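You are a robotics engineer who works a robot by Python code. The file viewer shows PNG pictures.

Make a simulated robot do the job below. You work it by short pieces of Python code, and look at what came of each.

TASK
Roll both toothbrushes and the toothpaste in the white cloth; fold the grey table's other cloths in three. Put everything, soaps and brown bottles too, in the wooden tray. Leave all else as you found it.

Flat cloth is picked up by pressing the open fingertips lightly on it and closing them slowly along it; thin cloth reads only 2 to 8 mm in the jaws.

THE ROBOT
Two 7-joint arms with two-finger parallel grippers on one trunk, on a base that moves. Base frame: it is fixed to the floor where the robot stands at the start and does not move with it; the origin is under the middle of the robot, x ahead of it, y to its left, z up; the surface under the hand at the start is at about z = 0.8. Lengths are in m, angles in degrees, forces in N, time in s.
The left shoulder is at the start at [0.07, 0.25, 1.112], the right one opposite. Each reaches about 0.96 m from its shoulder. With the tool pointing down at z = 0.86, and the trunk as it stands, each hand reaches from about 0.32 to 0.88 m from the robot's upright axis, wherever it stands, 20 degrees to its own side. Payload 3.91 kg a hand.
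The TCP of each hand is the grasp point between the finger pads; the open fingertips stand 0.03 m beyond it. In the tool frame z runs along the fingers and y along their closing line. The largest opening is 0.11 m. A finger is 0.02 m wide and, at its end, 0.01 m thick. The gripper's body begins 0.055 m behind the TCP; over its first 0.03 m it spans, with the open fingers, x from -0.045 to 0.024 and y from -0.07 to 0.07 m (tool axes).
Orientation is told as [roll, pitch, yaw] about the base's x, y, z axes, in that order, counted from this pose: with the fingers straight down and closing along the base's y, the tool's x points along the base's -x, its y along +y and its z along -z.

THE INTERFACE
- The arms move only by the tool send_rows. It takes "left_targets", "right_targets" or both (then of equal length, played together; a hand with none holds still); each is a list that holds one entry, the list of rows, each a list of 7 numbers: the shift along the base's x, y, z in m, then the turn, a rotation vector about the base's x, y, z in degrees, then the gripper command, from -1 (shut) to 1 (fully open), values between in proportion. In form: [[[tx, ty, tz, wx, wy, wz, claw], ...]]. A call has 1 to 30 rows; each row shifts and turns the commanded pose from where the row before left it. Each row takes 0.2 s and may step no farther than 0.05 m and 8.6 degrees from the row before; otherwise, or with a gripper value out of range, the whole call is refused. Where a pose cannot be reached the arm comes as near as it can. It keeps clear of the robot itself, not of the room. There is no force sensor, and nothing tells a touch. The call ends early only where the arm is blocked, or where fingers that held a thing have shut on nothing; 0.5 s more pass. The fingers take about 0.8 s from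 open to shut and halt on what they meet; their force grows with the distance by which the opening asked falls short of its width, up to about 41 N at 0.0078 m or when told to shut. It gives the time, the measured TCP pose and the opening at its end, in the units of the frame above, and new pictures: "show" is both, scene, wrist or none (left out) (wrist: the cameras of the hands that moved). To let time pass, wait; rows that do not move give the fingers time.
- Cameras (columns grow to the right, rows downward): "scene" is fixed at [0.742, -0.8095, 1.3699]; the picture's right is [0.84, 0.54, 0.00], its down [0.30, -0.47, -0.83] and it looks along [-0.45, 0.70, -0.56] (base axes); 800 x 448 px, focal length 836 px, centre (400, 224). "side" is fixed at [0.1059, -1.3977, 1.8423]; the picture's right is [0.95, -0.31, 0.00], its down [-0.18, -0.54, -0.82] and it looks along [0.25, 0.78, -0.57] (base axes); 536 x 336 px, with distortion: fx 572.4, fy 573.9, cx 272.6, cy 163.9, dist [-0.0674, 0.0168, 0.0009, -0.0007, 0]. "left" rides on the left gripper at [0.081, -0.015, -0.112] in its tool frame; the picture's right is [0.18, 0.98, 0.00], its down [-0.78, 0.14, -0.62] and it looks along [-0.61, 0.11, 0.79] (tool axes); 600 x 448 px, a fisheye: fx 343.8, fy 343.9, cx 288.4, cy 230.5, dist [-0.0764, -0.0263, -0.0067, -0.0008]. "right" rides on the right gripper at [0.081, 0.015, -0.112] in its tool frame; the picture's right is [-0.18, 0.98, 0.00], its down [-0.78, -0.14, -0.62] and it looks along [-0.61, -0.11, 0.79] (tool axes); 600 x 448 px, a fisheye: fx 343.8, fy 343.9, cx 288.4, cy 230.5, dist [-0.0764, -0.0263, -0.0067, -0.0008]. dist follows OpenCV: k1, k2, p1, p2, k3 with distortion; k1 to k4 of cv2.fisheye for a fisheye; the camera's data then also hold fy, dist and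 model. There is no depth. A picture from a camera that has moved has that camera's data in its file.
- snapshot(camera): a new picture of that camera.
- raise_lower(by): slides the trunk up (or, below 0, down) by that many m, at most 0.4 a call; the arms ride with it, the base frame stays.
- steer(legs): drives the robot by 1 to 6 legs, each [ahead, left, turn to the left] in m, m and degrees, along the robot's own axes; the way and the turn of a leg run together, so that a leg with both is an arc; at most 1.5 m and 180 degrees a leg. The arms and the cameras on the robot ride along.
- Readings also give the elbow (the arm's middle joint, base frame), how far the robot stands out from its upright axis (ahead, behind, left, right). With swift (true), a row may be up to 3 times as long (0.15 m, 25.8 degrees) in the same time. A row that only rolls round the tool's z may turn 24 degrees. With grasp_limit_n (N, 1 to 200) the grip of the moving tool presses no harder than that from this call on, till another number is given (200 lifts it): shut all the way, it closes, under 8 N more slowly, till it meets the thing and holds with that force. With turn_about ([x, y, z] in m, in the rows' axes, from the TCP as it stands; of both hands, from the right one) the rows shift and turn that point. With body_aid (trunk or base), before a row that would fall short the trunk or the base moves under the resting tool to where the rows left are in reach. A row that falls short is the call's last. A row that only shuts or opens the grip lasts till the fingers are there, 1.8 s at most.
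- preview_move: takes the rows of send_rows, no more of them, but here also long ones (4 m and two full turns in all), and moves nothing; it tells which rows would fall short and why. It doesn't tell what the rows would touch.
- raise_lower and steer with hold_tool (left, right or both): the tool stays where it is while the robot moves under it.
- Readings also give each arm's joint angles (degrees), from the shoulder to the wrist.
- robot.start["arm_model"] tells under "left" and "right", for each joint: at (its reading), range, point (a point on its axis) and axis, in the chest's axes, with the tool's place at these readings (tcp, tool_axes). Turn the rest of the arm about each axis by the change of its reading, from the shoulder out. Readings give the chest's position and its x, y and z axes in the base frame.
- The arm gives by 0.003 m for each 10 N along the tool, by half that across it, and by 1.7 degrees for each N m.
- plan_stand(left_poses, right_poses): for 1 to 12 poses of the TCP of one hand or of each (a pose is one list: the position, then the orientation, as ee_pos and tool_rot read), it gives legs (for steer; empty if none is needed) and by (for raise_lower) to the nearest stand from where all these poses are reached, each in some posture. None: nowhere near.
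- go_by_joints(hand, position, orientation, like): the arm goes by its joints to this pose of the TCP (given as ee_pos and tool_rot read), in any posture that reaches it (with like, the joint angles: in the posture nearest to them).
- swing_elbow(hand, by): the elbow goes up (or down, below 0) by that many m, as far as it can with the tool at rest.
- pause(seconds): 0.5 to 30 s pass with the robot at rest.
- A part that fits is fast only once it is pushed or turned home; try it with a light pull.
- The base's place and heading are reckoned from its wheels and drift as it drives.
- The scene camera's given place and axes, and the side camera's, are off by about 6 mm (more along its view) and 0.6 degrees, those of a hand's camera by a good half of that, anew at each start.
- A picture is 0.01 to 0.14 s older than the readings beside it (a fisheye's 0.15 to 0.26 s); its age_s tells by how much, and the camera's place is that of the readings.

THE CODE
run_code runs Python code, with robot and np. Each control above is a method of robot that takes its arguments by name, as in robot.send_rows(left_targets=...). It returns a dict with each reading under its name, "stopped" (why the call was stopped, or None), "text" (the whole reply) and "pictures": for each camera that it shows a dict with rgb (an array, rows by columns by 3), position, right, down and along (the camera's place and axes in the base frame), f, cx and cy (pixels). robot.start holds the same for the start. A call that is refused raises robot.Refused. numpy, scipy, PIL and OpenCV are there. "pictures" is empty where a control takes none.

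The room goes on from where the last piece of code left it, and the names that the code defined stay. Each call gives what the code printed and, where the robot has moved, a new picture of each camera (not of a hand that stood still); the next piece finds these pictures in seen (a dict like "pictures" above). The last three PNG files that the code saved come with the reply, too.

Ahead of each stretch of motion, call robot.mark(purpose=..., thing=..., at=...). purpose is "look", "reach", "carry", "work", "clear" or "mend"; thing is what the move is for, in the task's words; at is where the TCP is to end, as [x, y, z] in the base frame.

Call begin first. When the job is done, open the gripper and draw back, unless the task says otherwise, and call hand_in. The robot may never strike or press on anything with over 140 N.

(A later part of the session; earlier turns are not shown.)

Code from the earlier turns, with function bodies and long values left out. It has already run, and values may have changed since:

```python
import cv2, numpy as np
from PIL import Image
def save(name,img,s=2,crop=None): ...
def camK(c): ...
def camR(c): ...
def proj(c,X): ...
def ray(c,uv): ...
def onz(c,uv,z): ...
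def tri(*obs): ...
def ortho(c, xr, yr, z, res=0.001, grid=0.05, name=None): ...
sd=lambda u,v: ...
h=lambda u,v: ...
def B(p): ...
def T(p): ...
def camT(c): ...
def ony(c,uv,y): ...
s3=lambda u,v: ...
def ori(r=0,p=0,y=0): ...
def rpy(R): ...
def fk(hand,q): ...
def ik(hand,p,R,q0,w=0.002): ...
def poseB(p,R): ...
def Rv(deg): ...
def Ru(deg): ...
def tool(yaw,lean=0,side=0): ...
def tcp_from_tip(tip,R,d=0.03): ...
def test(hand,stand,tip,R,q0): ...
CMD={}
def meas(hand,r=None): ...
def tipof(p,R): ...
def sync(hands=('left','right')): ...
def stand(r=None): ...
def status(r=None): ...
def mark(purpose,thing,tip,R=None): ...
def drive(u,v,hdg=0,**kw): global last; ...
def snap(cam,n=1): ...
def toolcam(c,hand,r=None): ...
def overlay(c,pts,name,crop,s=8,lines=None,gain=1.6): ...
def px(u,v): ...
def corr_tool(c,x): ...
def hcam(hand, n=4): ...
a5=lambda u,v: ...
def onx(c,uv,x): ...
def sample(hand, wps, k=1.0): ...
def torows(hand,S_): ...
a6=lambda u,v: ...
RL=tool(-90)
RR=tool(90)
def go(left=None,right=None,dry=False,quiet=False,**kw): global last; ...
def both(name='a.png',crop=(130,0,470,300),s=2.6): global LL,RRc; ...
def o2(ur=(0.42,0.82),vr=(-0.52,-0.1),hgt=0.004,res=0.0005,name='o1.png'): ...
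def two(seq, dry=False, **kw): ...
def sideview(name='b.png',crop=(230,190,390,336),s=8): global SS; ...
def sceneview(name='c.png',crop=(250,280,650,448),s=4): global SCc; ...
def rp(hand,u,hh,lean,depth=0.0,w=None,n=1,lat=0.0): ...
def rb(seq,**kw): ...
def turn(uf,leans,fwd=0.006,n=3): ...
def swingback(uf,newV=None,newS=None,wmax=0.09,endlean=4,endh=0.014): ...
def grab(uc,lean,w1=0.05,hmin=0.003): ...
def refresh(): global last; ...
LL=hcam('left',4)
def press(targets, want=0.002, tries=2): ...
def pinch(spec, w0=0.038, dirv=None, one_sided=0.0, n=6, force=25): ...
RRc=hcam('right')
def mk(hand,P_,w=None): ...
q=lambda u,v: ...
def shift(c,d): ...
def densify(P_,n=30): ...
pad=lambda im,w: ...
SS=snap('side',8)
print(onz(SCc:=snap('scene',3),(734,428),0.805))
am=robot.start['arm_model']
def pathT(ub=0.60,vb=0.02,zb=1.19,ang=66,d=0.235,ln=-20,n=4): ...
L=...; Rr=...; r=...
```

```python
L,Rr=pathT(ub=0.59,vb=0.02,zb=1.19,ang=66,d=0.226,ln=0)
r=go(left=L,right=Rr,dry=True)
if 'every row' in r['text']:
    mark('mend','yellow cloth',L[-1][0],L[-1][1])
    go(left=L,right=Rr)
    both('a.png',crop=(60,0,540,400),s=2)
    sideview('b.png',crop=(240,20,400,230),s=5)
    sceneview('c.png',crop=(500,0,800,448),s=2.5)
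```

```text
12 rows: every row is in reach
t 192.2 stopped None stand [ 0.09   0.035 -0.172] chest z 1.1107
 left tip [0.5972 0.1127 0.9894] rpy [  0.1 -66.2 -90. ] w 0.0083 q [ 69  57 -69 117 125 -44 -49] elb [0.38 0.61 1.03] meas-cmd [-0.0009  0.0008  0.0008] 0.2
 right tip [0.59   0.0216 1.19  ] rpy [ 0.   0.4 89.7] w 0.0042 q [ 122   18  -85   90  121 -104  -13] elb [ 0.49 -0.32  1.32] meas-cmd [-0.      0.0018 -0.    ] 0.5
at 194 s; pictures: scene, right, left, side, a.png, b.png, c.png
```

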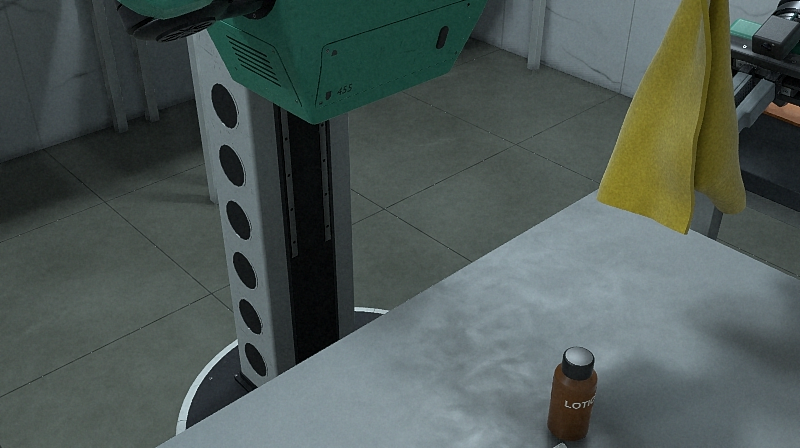

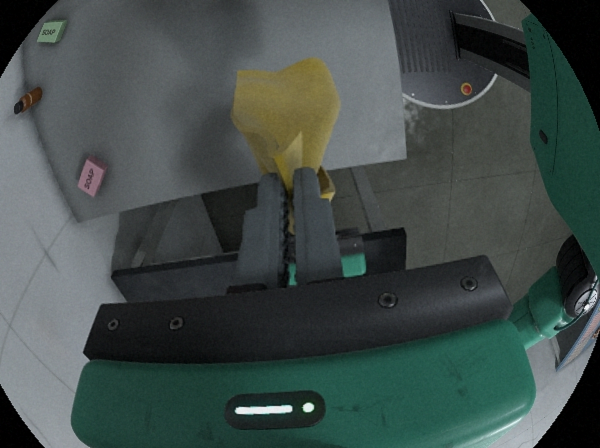

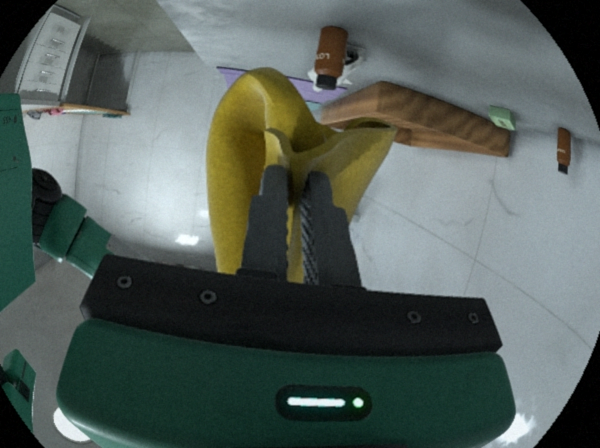

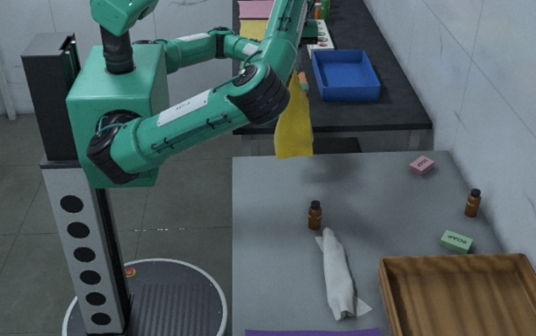

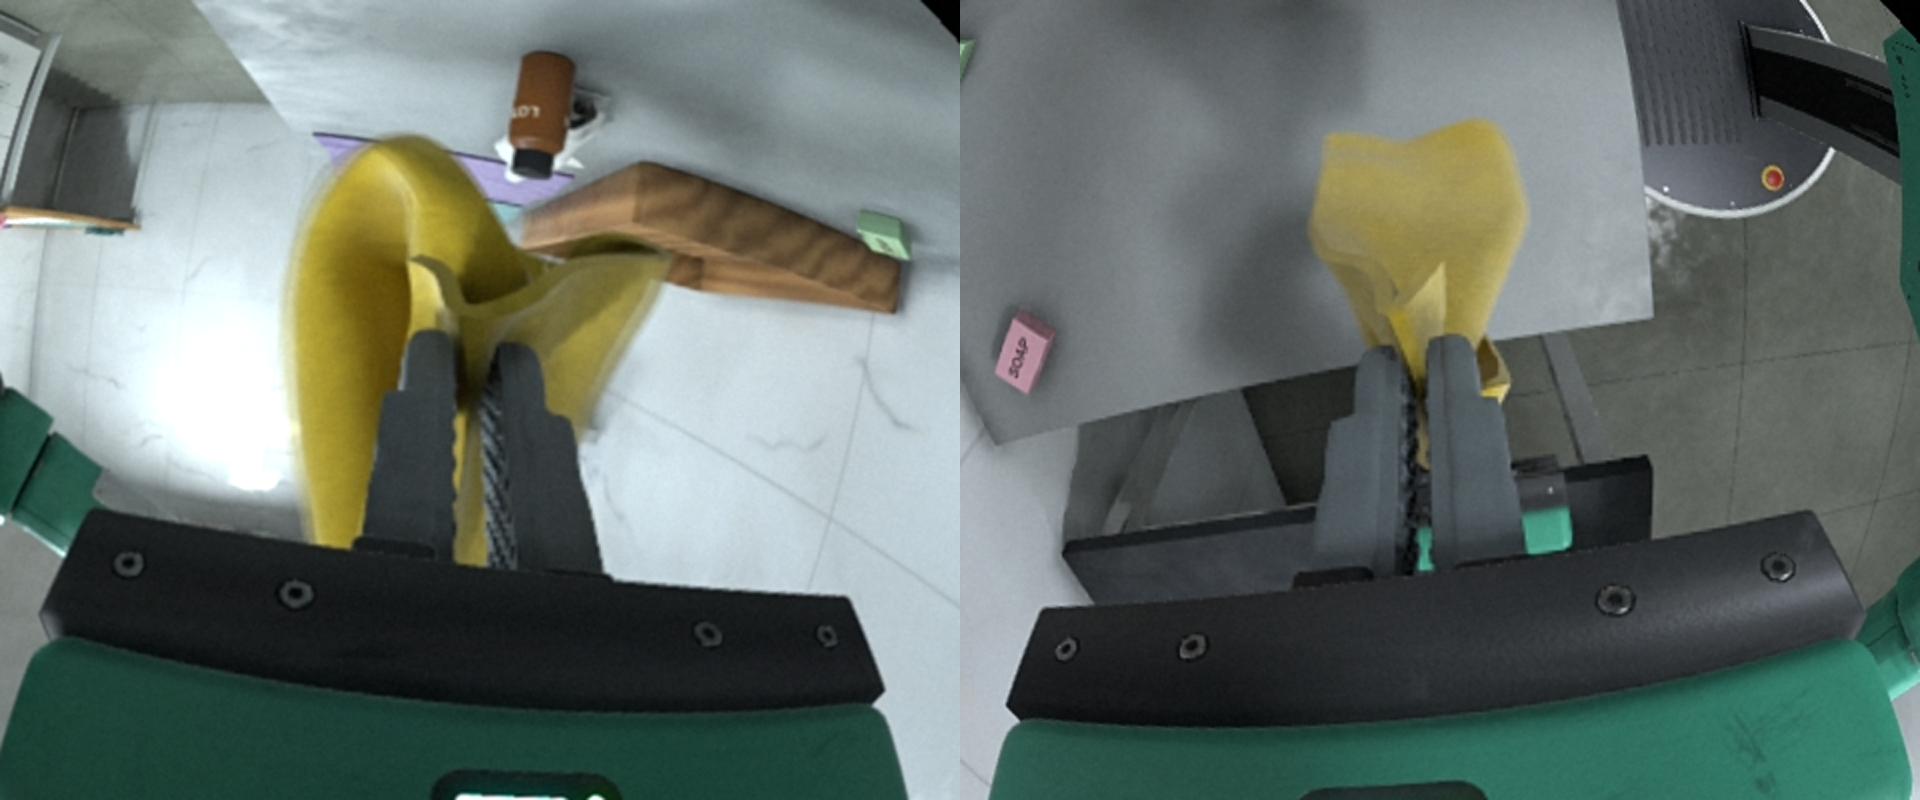

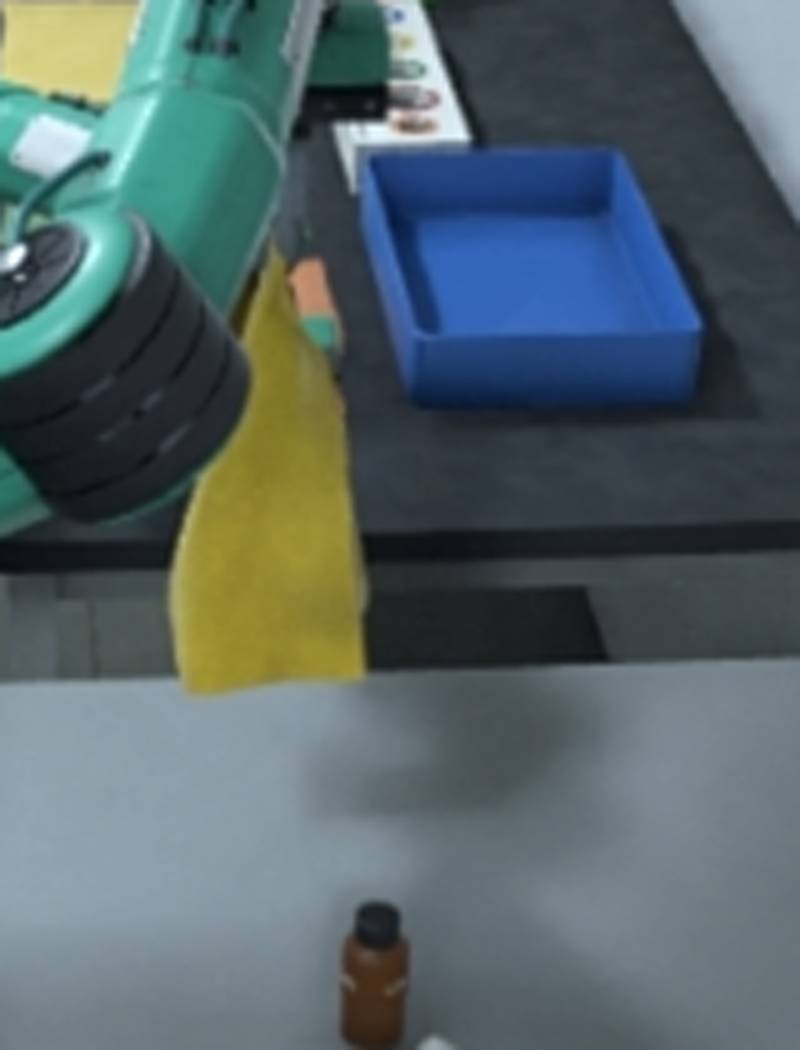

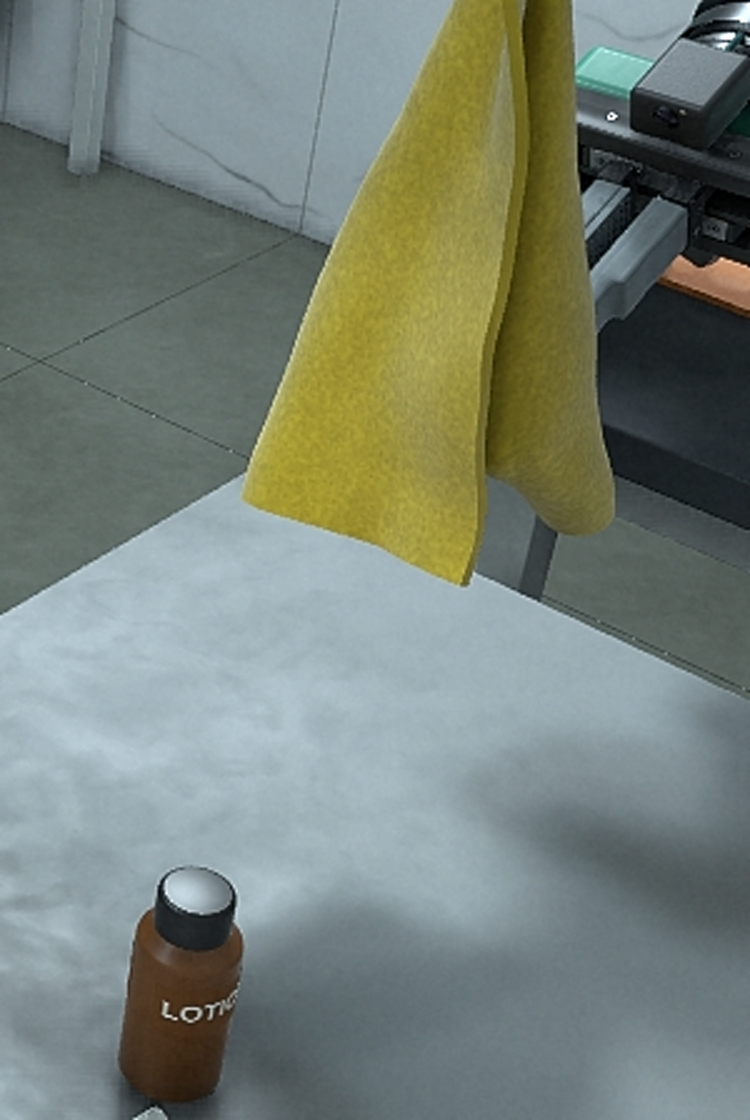

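```python
mark('mend','yellow cloth',tipof(*CMD['left']),CMD['left'][1])
go(left=[(None,None,0.055,1)])
last=robot.pause(seconds=1.5)
both('a.png',crop=(60,0,540,400),s=2)
sideview('b.png',crop=(240,20,400,230),s=5)
sceneview('c.png',crop=(500,0,800,448),s=2.5)
```

```text
t 195.8 stopped None stand [ 0.09   0.035 -0.172] chest z 1.1107
 left tip [0.5969 0.1123 0.9886] rpy [ -0.3 -66.2 -89.7] w 0.0546 q [ 69  57 -69 117 125 -45 -49] elb [0.38 0.61 1.03] meas-cmd [-0.0011  0.0004 -0.    ] 0.2
 right tip [0.5901 0.0211 1.1903] rpy [ 0.   0.4 89.7] w 0.0042 q [ 122   18  -85   90  121 -104  -13] elb [ 0.49 -0.32  1.32] meas-cmd [0.0001 0.0013 0.0003] 0.5
at 202 s; pictures: scene, left, side, a.png, b.png, c.png
```

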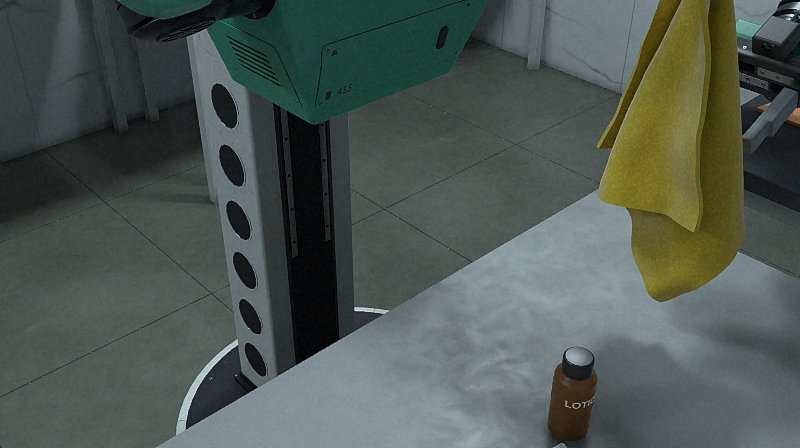

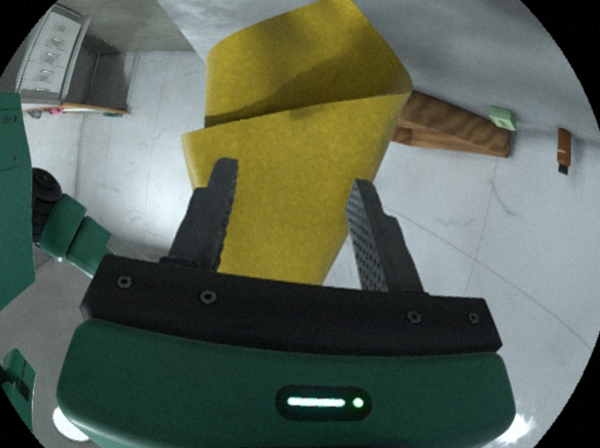

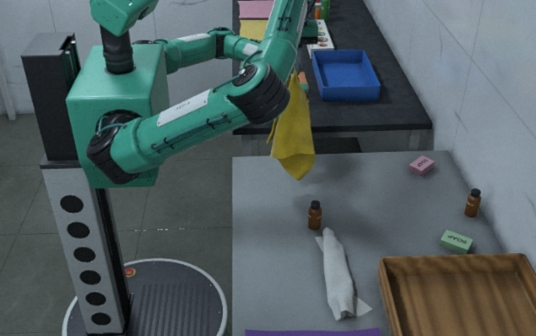

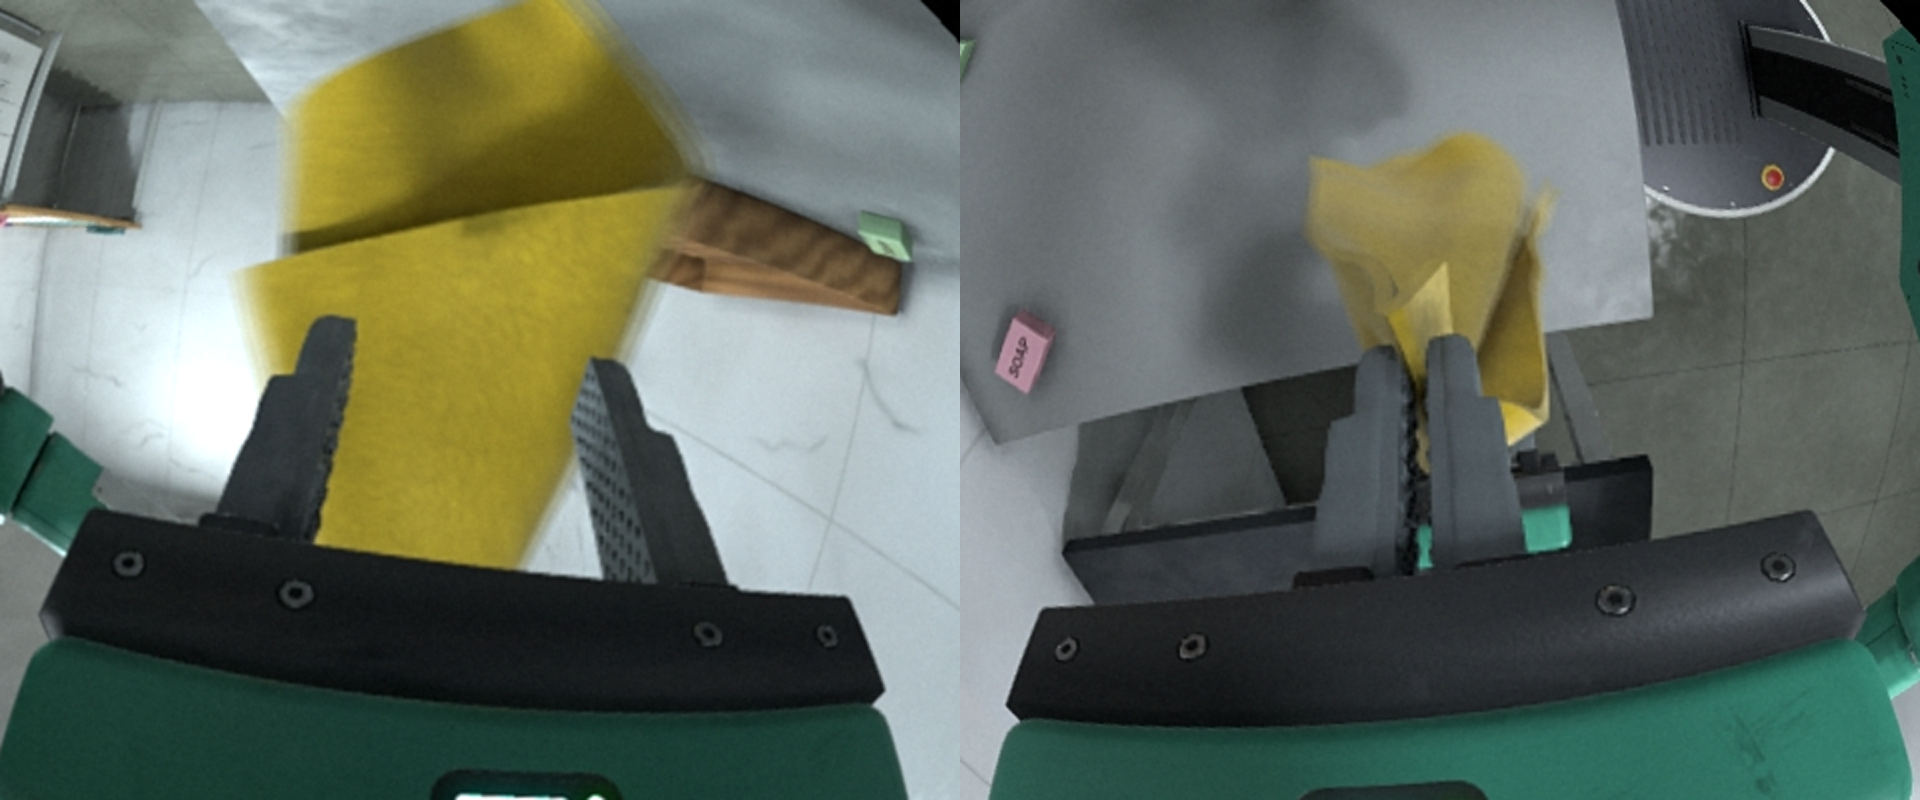

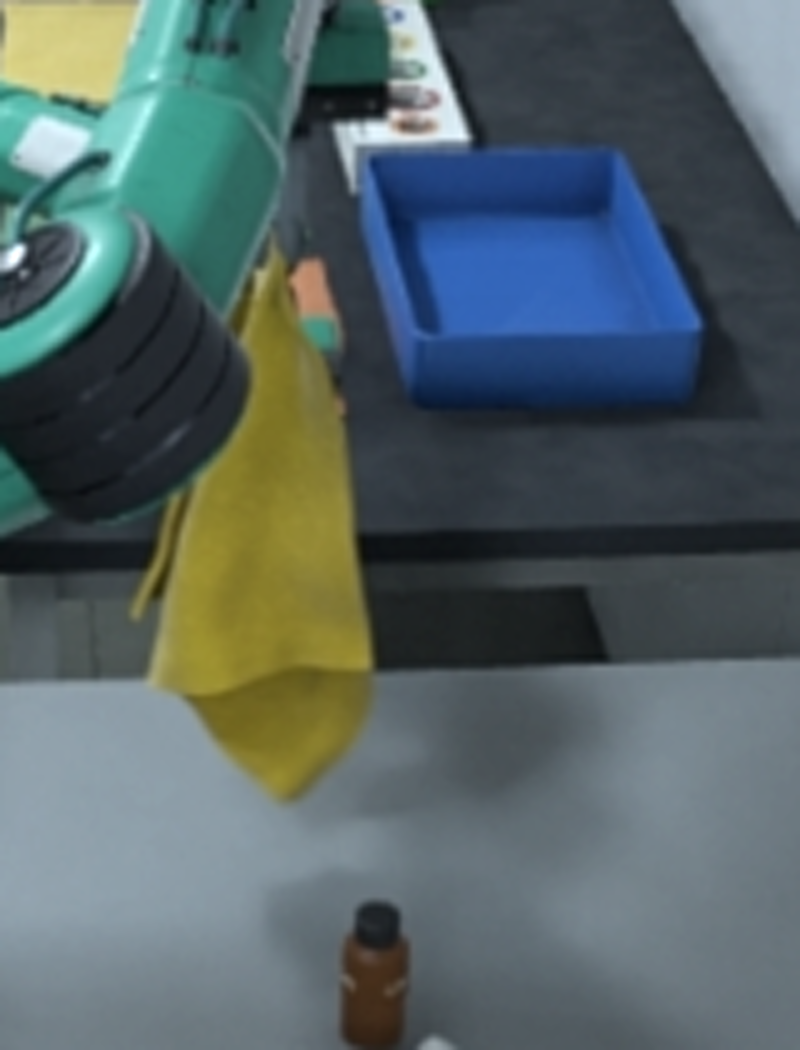

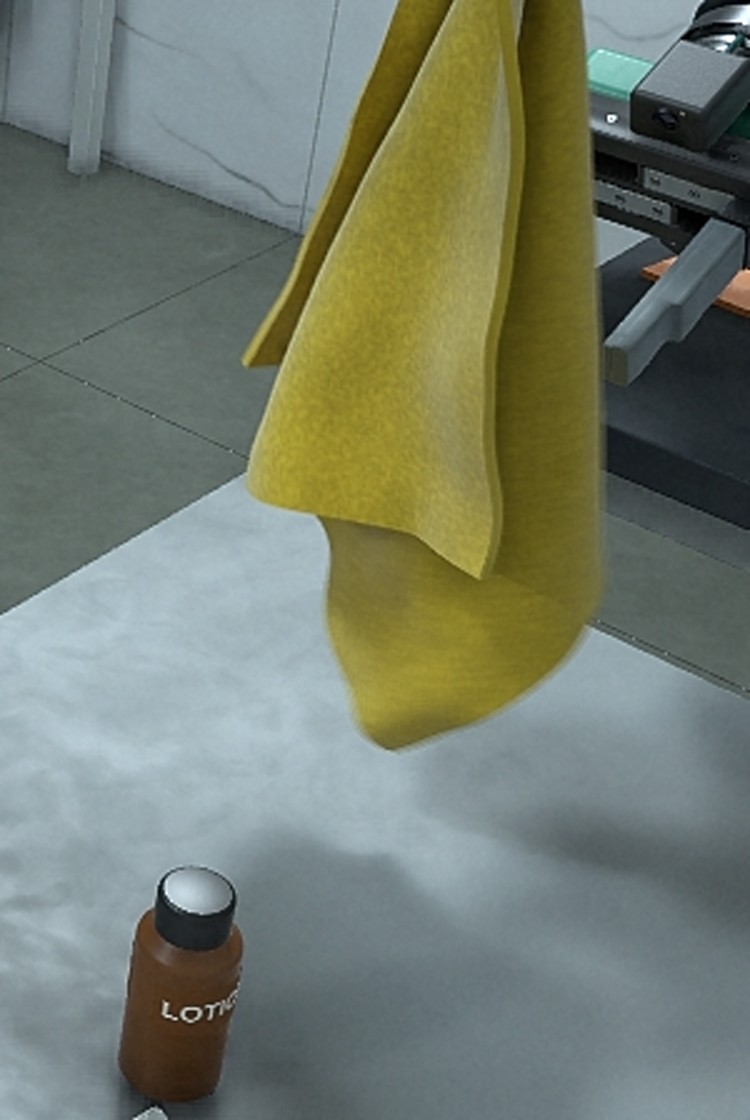

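```python
S1=snap('scene',1);L1=hcam('left',1);R1=hcam('right',1);D1=snap('side',1)
a=overlay(S1,[],None,(540,0,800,330),3,gain=1.3);b=overlay(L1,[],None,(130,0,460,330),3,gain=1.3)
Image.fromarray(np.hstack([a,b])).save('a.png')
overlay(R1,[],'b.png',(210,40,390,250),5,gain=1.3)
print(tri((SCc,(598,147)),(LL,(182,135))),tri((SCc,(598,147)),(RRc,(355,97))),tri((SS,(267,143)),(LL,(182,135))))
print(tri((SCc,(741,245)),(LL,(410,90))))
print(tri((SCc,(693,231)),(RRc,(236,79))))
```

```text
(array([0.5212, 0.0346, 0.9715]), array([0.0003, 0.0003])) (array([0.519 , 0.0449, 0.9661]), array([0.0035, 0.0035])) (array([0.5202, 0.0266, 0.9714]), array([0.0012, 0.0012]))
(array([0.669 , 0.0647, 0.9158]), array([0.0012, 0.0012]))
(array([0.6484, 0.0061, 0.9484]), array([0.0002, 0.0002]))
at 203 s; pictures: a.png, b.png
```

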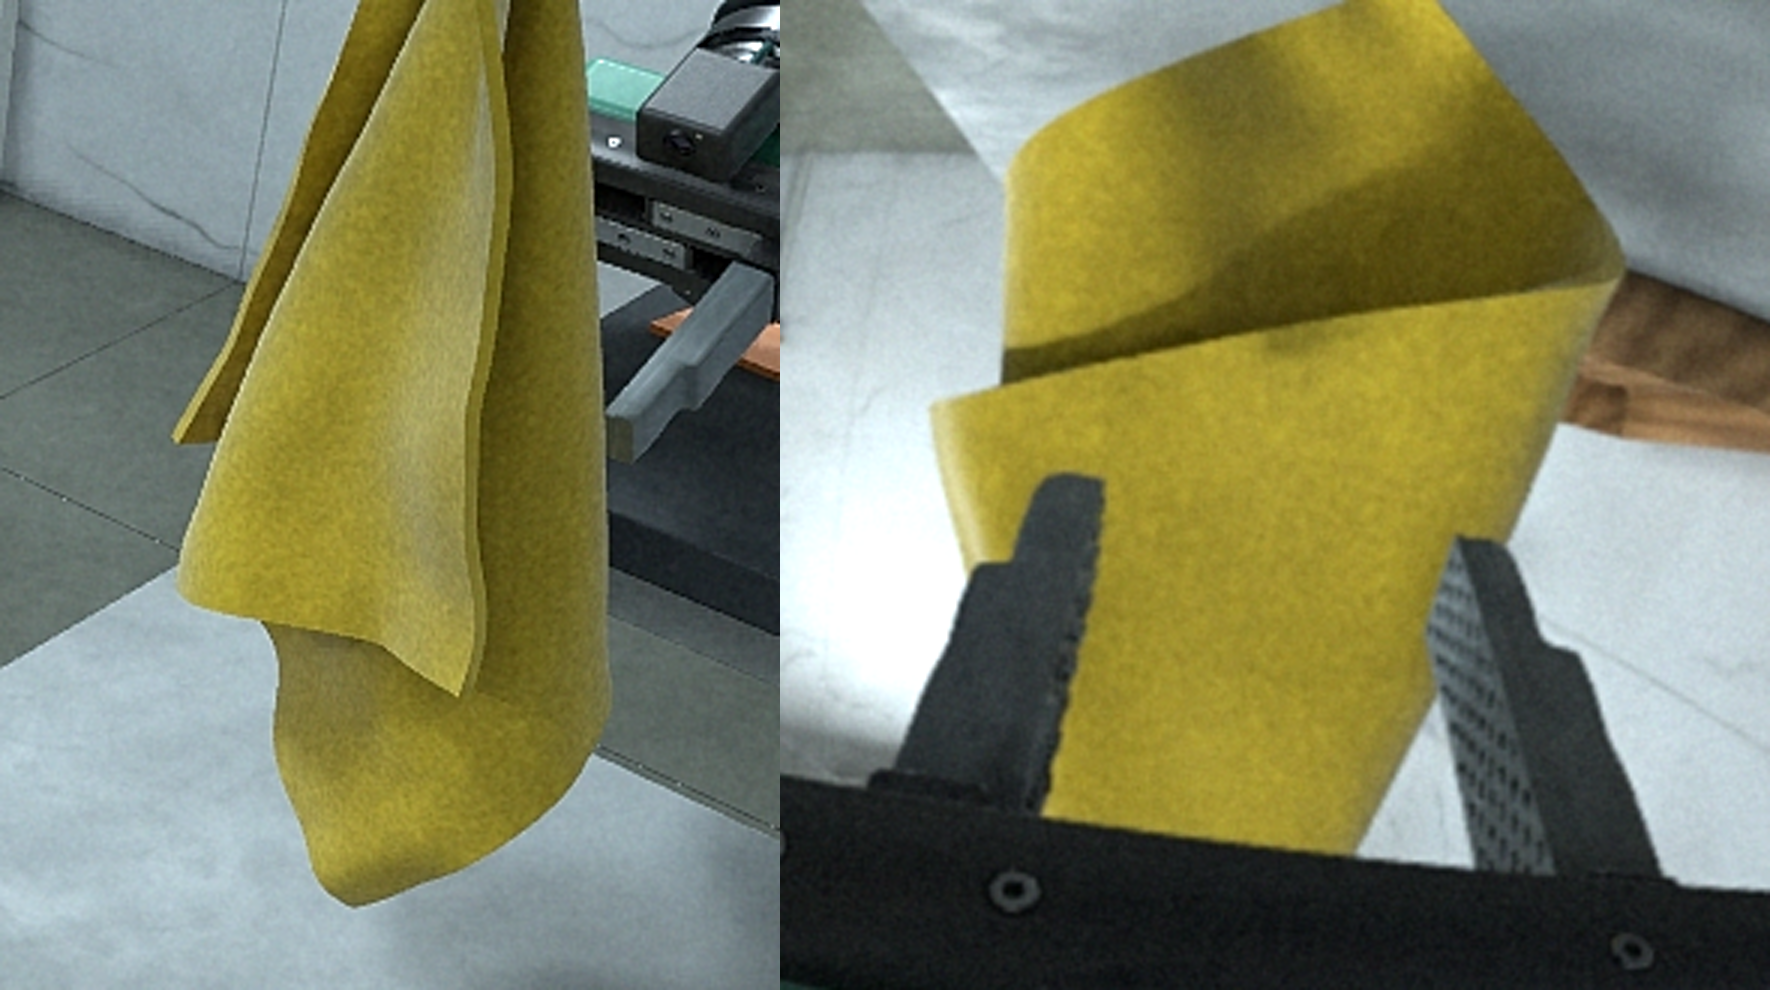

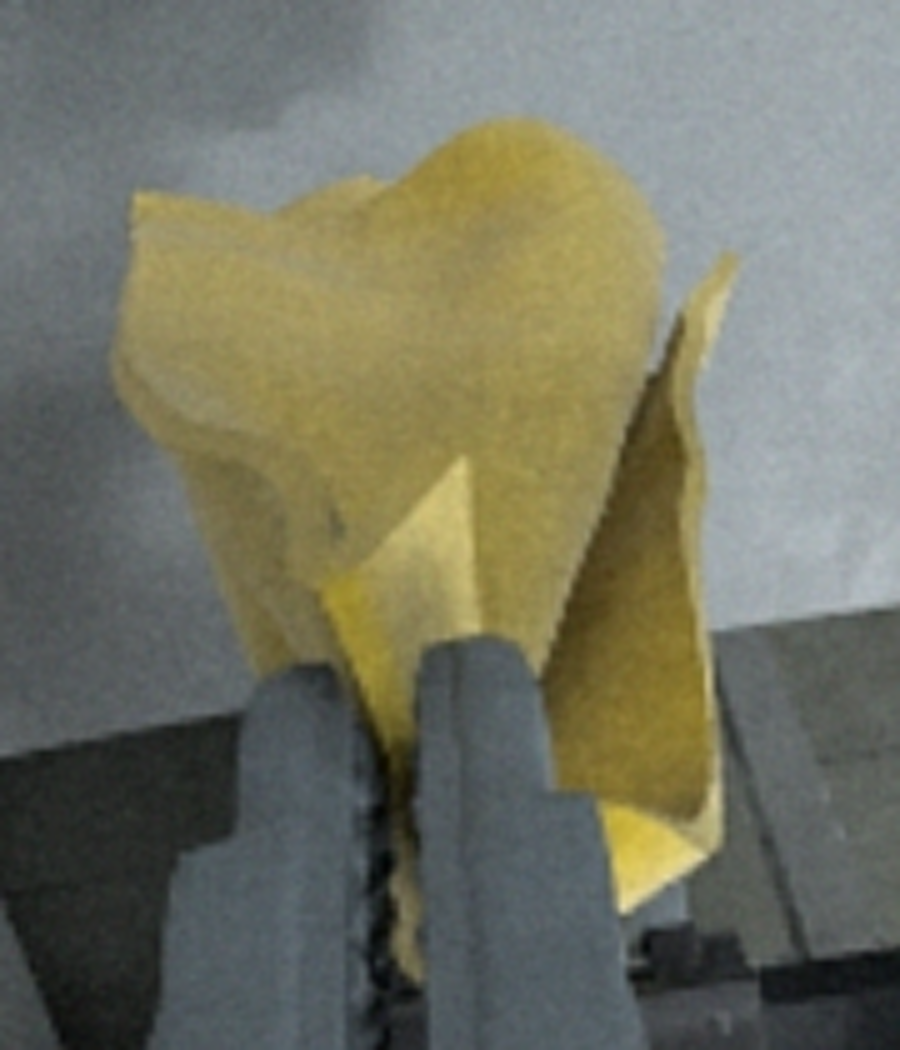

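```python
from scipy.spatial.transform import Rotation as Rot
Rz=lambda a: Rot.from_euler('z',a,degrees=True).as_matrix()
RG=Rz(22)@tool(-90,0,-69)
print(RG.round(2))
A0=np.array([0.591,0.090,0.971]); pre=A0-0.028*RG[:,2]-0.022*RG[:,0]
print(pre)
pr=tipof(*CMD['right'])
Rr=[(pr,tool(90-80*(0.5-0.5*np.cos(np.pi*k/15))),None,1) for k in range(1,16)]
L=[(pre,RG,0.045,7)]
r=go(left=L,right=Rr,dry=True)
if 'every row' in r['text']:
    mark('mend','yellow cloth',pre,RG)
    go(left=L,right=Rr)
    last=robot.pause(seconds=1.0)
    both('a.png',crop=(130,0,470,330),s=2.8)
    sideview('b.png',crop=(240,20,400,230),s=5)
    sceneview('c.png',crop=(500,0,800,448),s=2.5)
```

```text
[[-0.13  0.93  0.35]
 [ 0.33  0.37 -0.87]
 [-0.93 -0.   -0.36]]
[0.58416112 0.10692681 1.00157307]
15 rows: every row is in reach
t 207.4 stopped None stand [ 0.09   0.035 -0.172] chest z 1.1108
 left tip [0.5837 0.1071 1.0019] rpy [ -0.7 -68.9 -67.5] w 0.0447 q [ 77  64 -81 133  82 -23   2] elb [0.35 0.63 1.07] meas-cmd [-0.0004  0.0002  0.0004] 0.3
 right tip [0.5893 0.0202 1.1903] rpy [ 0.1 -0.1  9.9] w 0.0042 q [132  18 -99  90 130 -95  60] elb [ 0.45 -0.32  1.37] meas-cmd [-0.0008  0.0001  0.0003] 0.2
at 210 s; pictures: scene, right, left, side, a.png, b.png, c.png
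```

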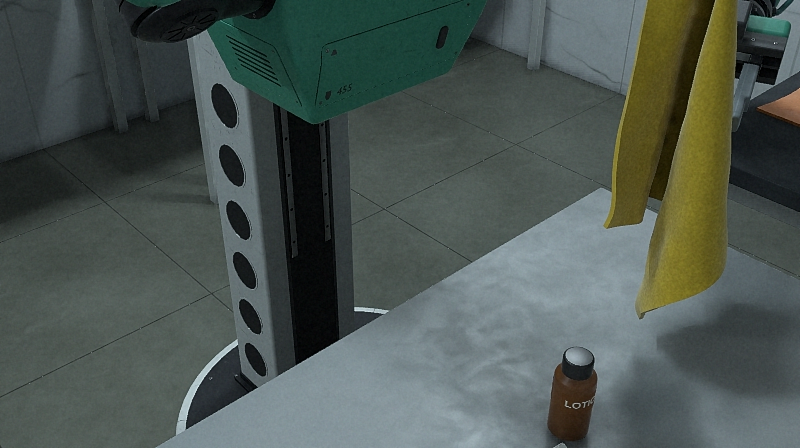

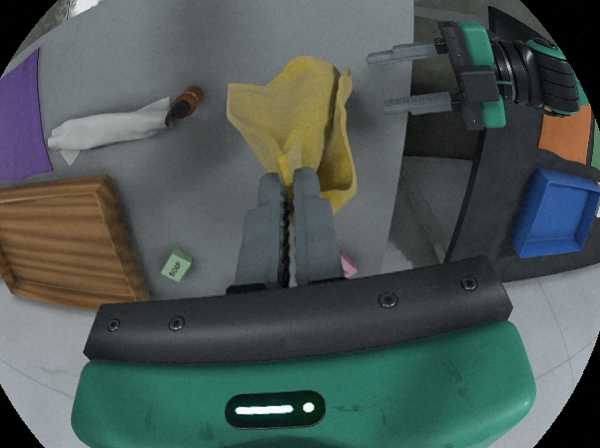

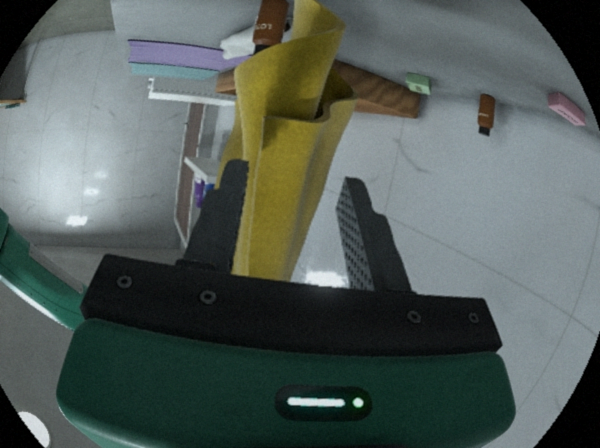

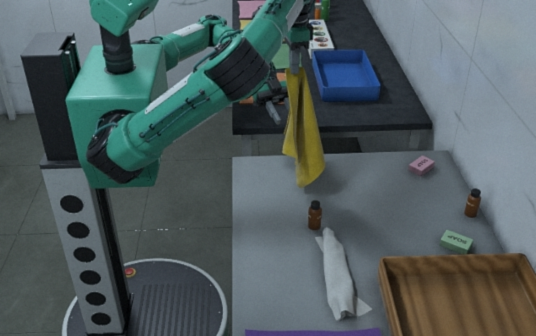

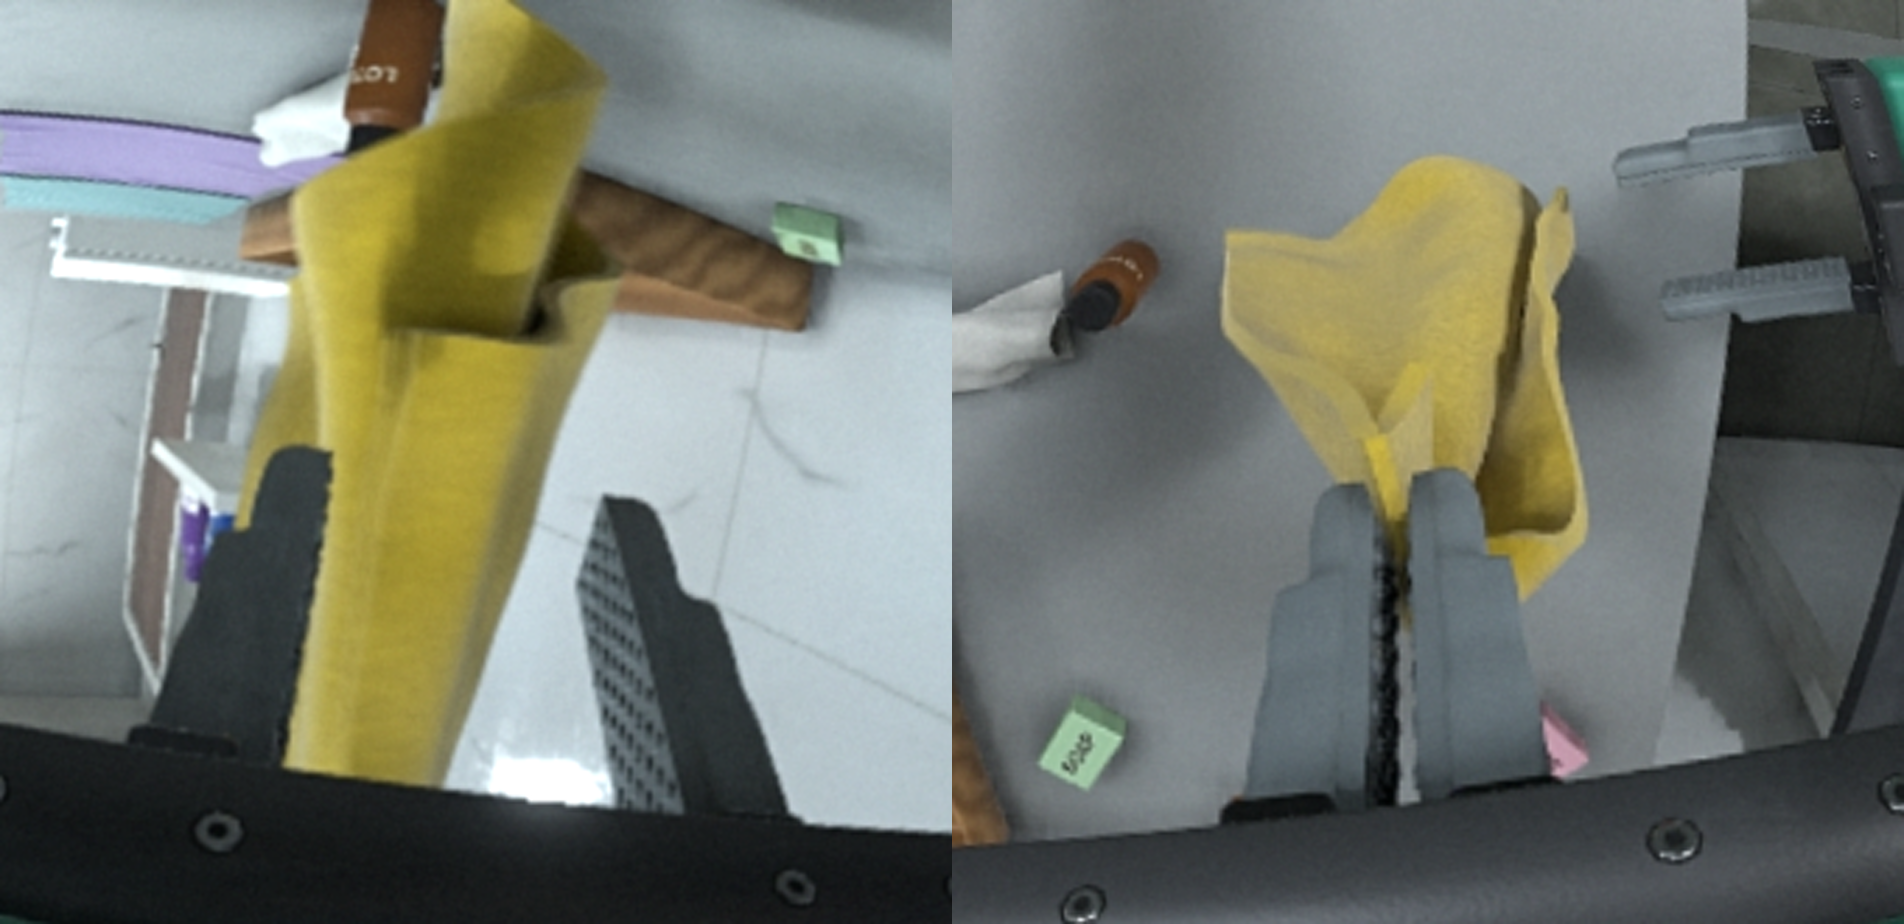

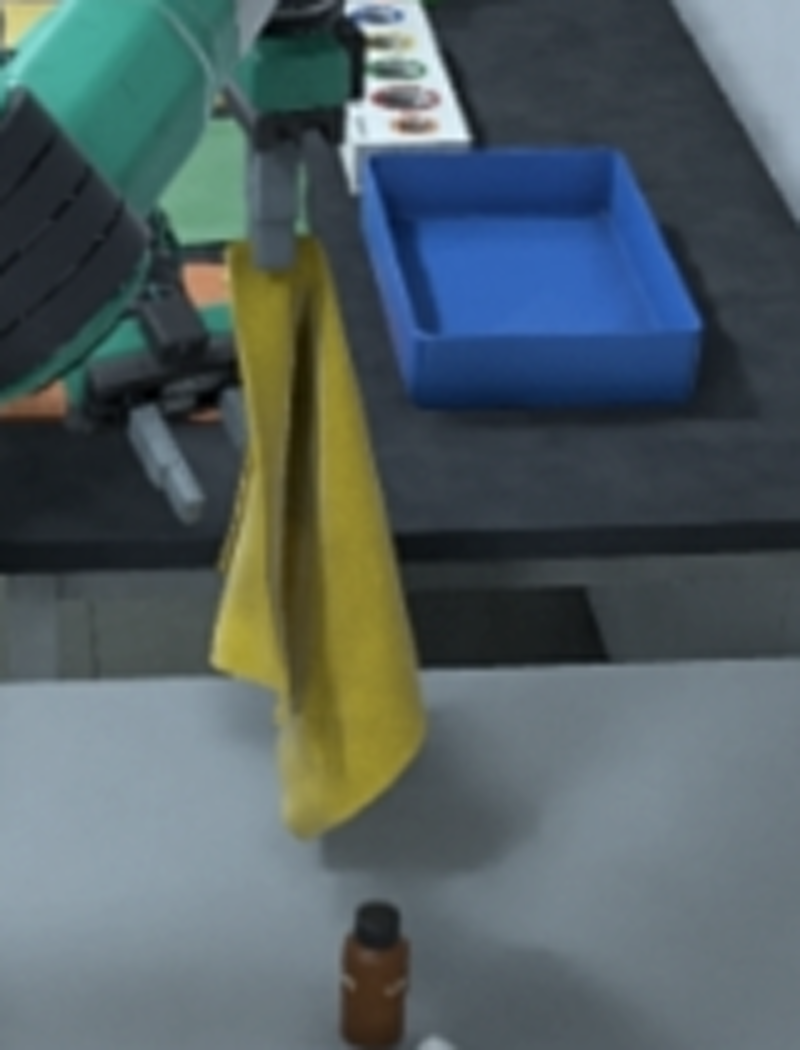

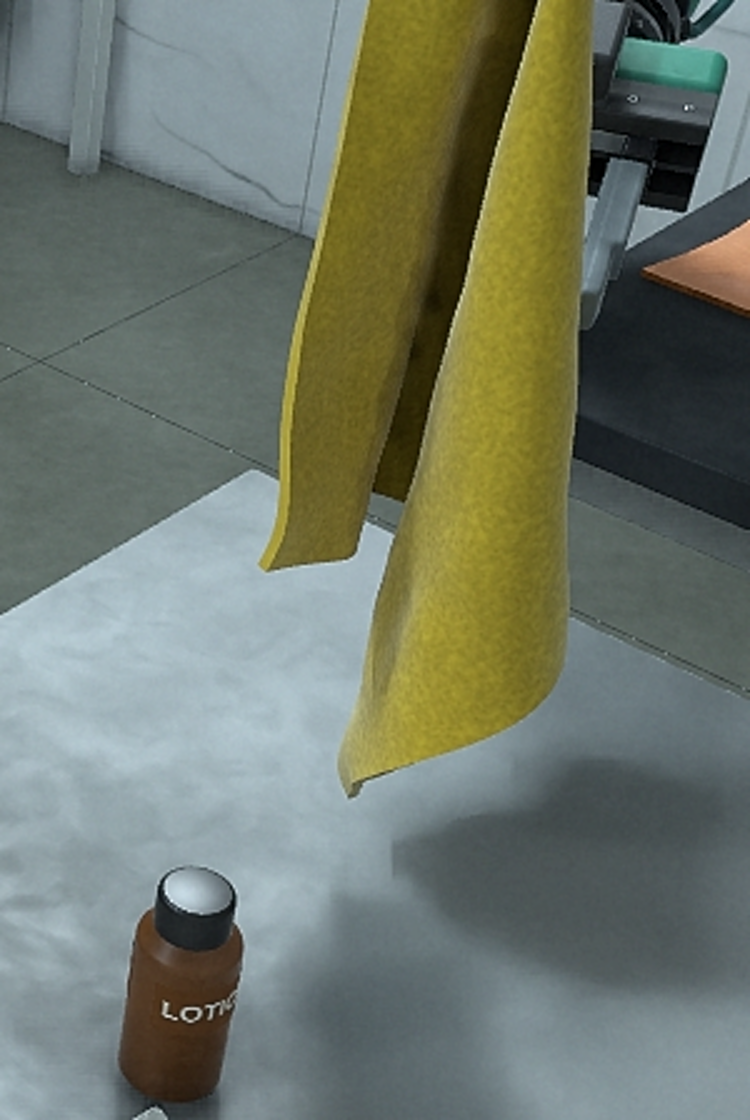

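```python
ims=[];FR=[]
for k in range(3):
    L1=hcam('left',1);R1=hcam('right',1);FR.append((L1,R1))
    ims.append(np.hstack([overlay(L1,[],None,(220,60,380,180),4,gain=1.5),overlay(R1,[],None,(270,30,430,150),4,gain=1.5)]))
Image.fromarray(np.vstack(ims)).save('a.png')
print(tri((LL,(269,117)),(RRc,(348,67))))
tl=tipof(*meas('left'));Rl=meas('left')[1]
print(proj(RRc,[tl+Rl[:,1]*0.0224,tl-Rl[:,1]*0.0224]))
```

```text
(array([0.5719, 0.0837, 0.9701]), array([0.003, 0.003]))
[[382.97636076 107.4384595 ]
 [369.84235971  68.14011732]]
at 210 s; pictures: a.png
```

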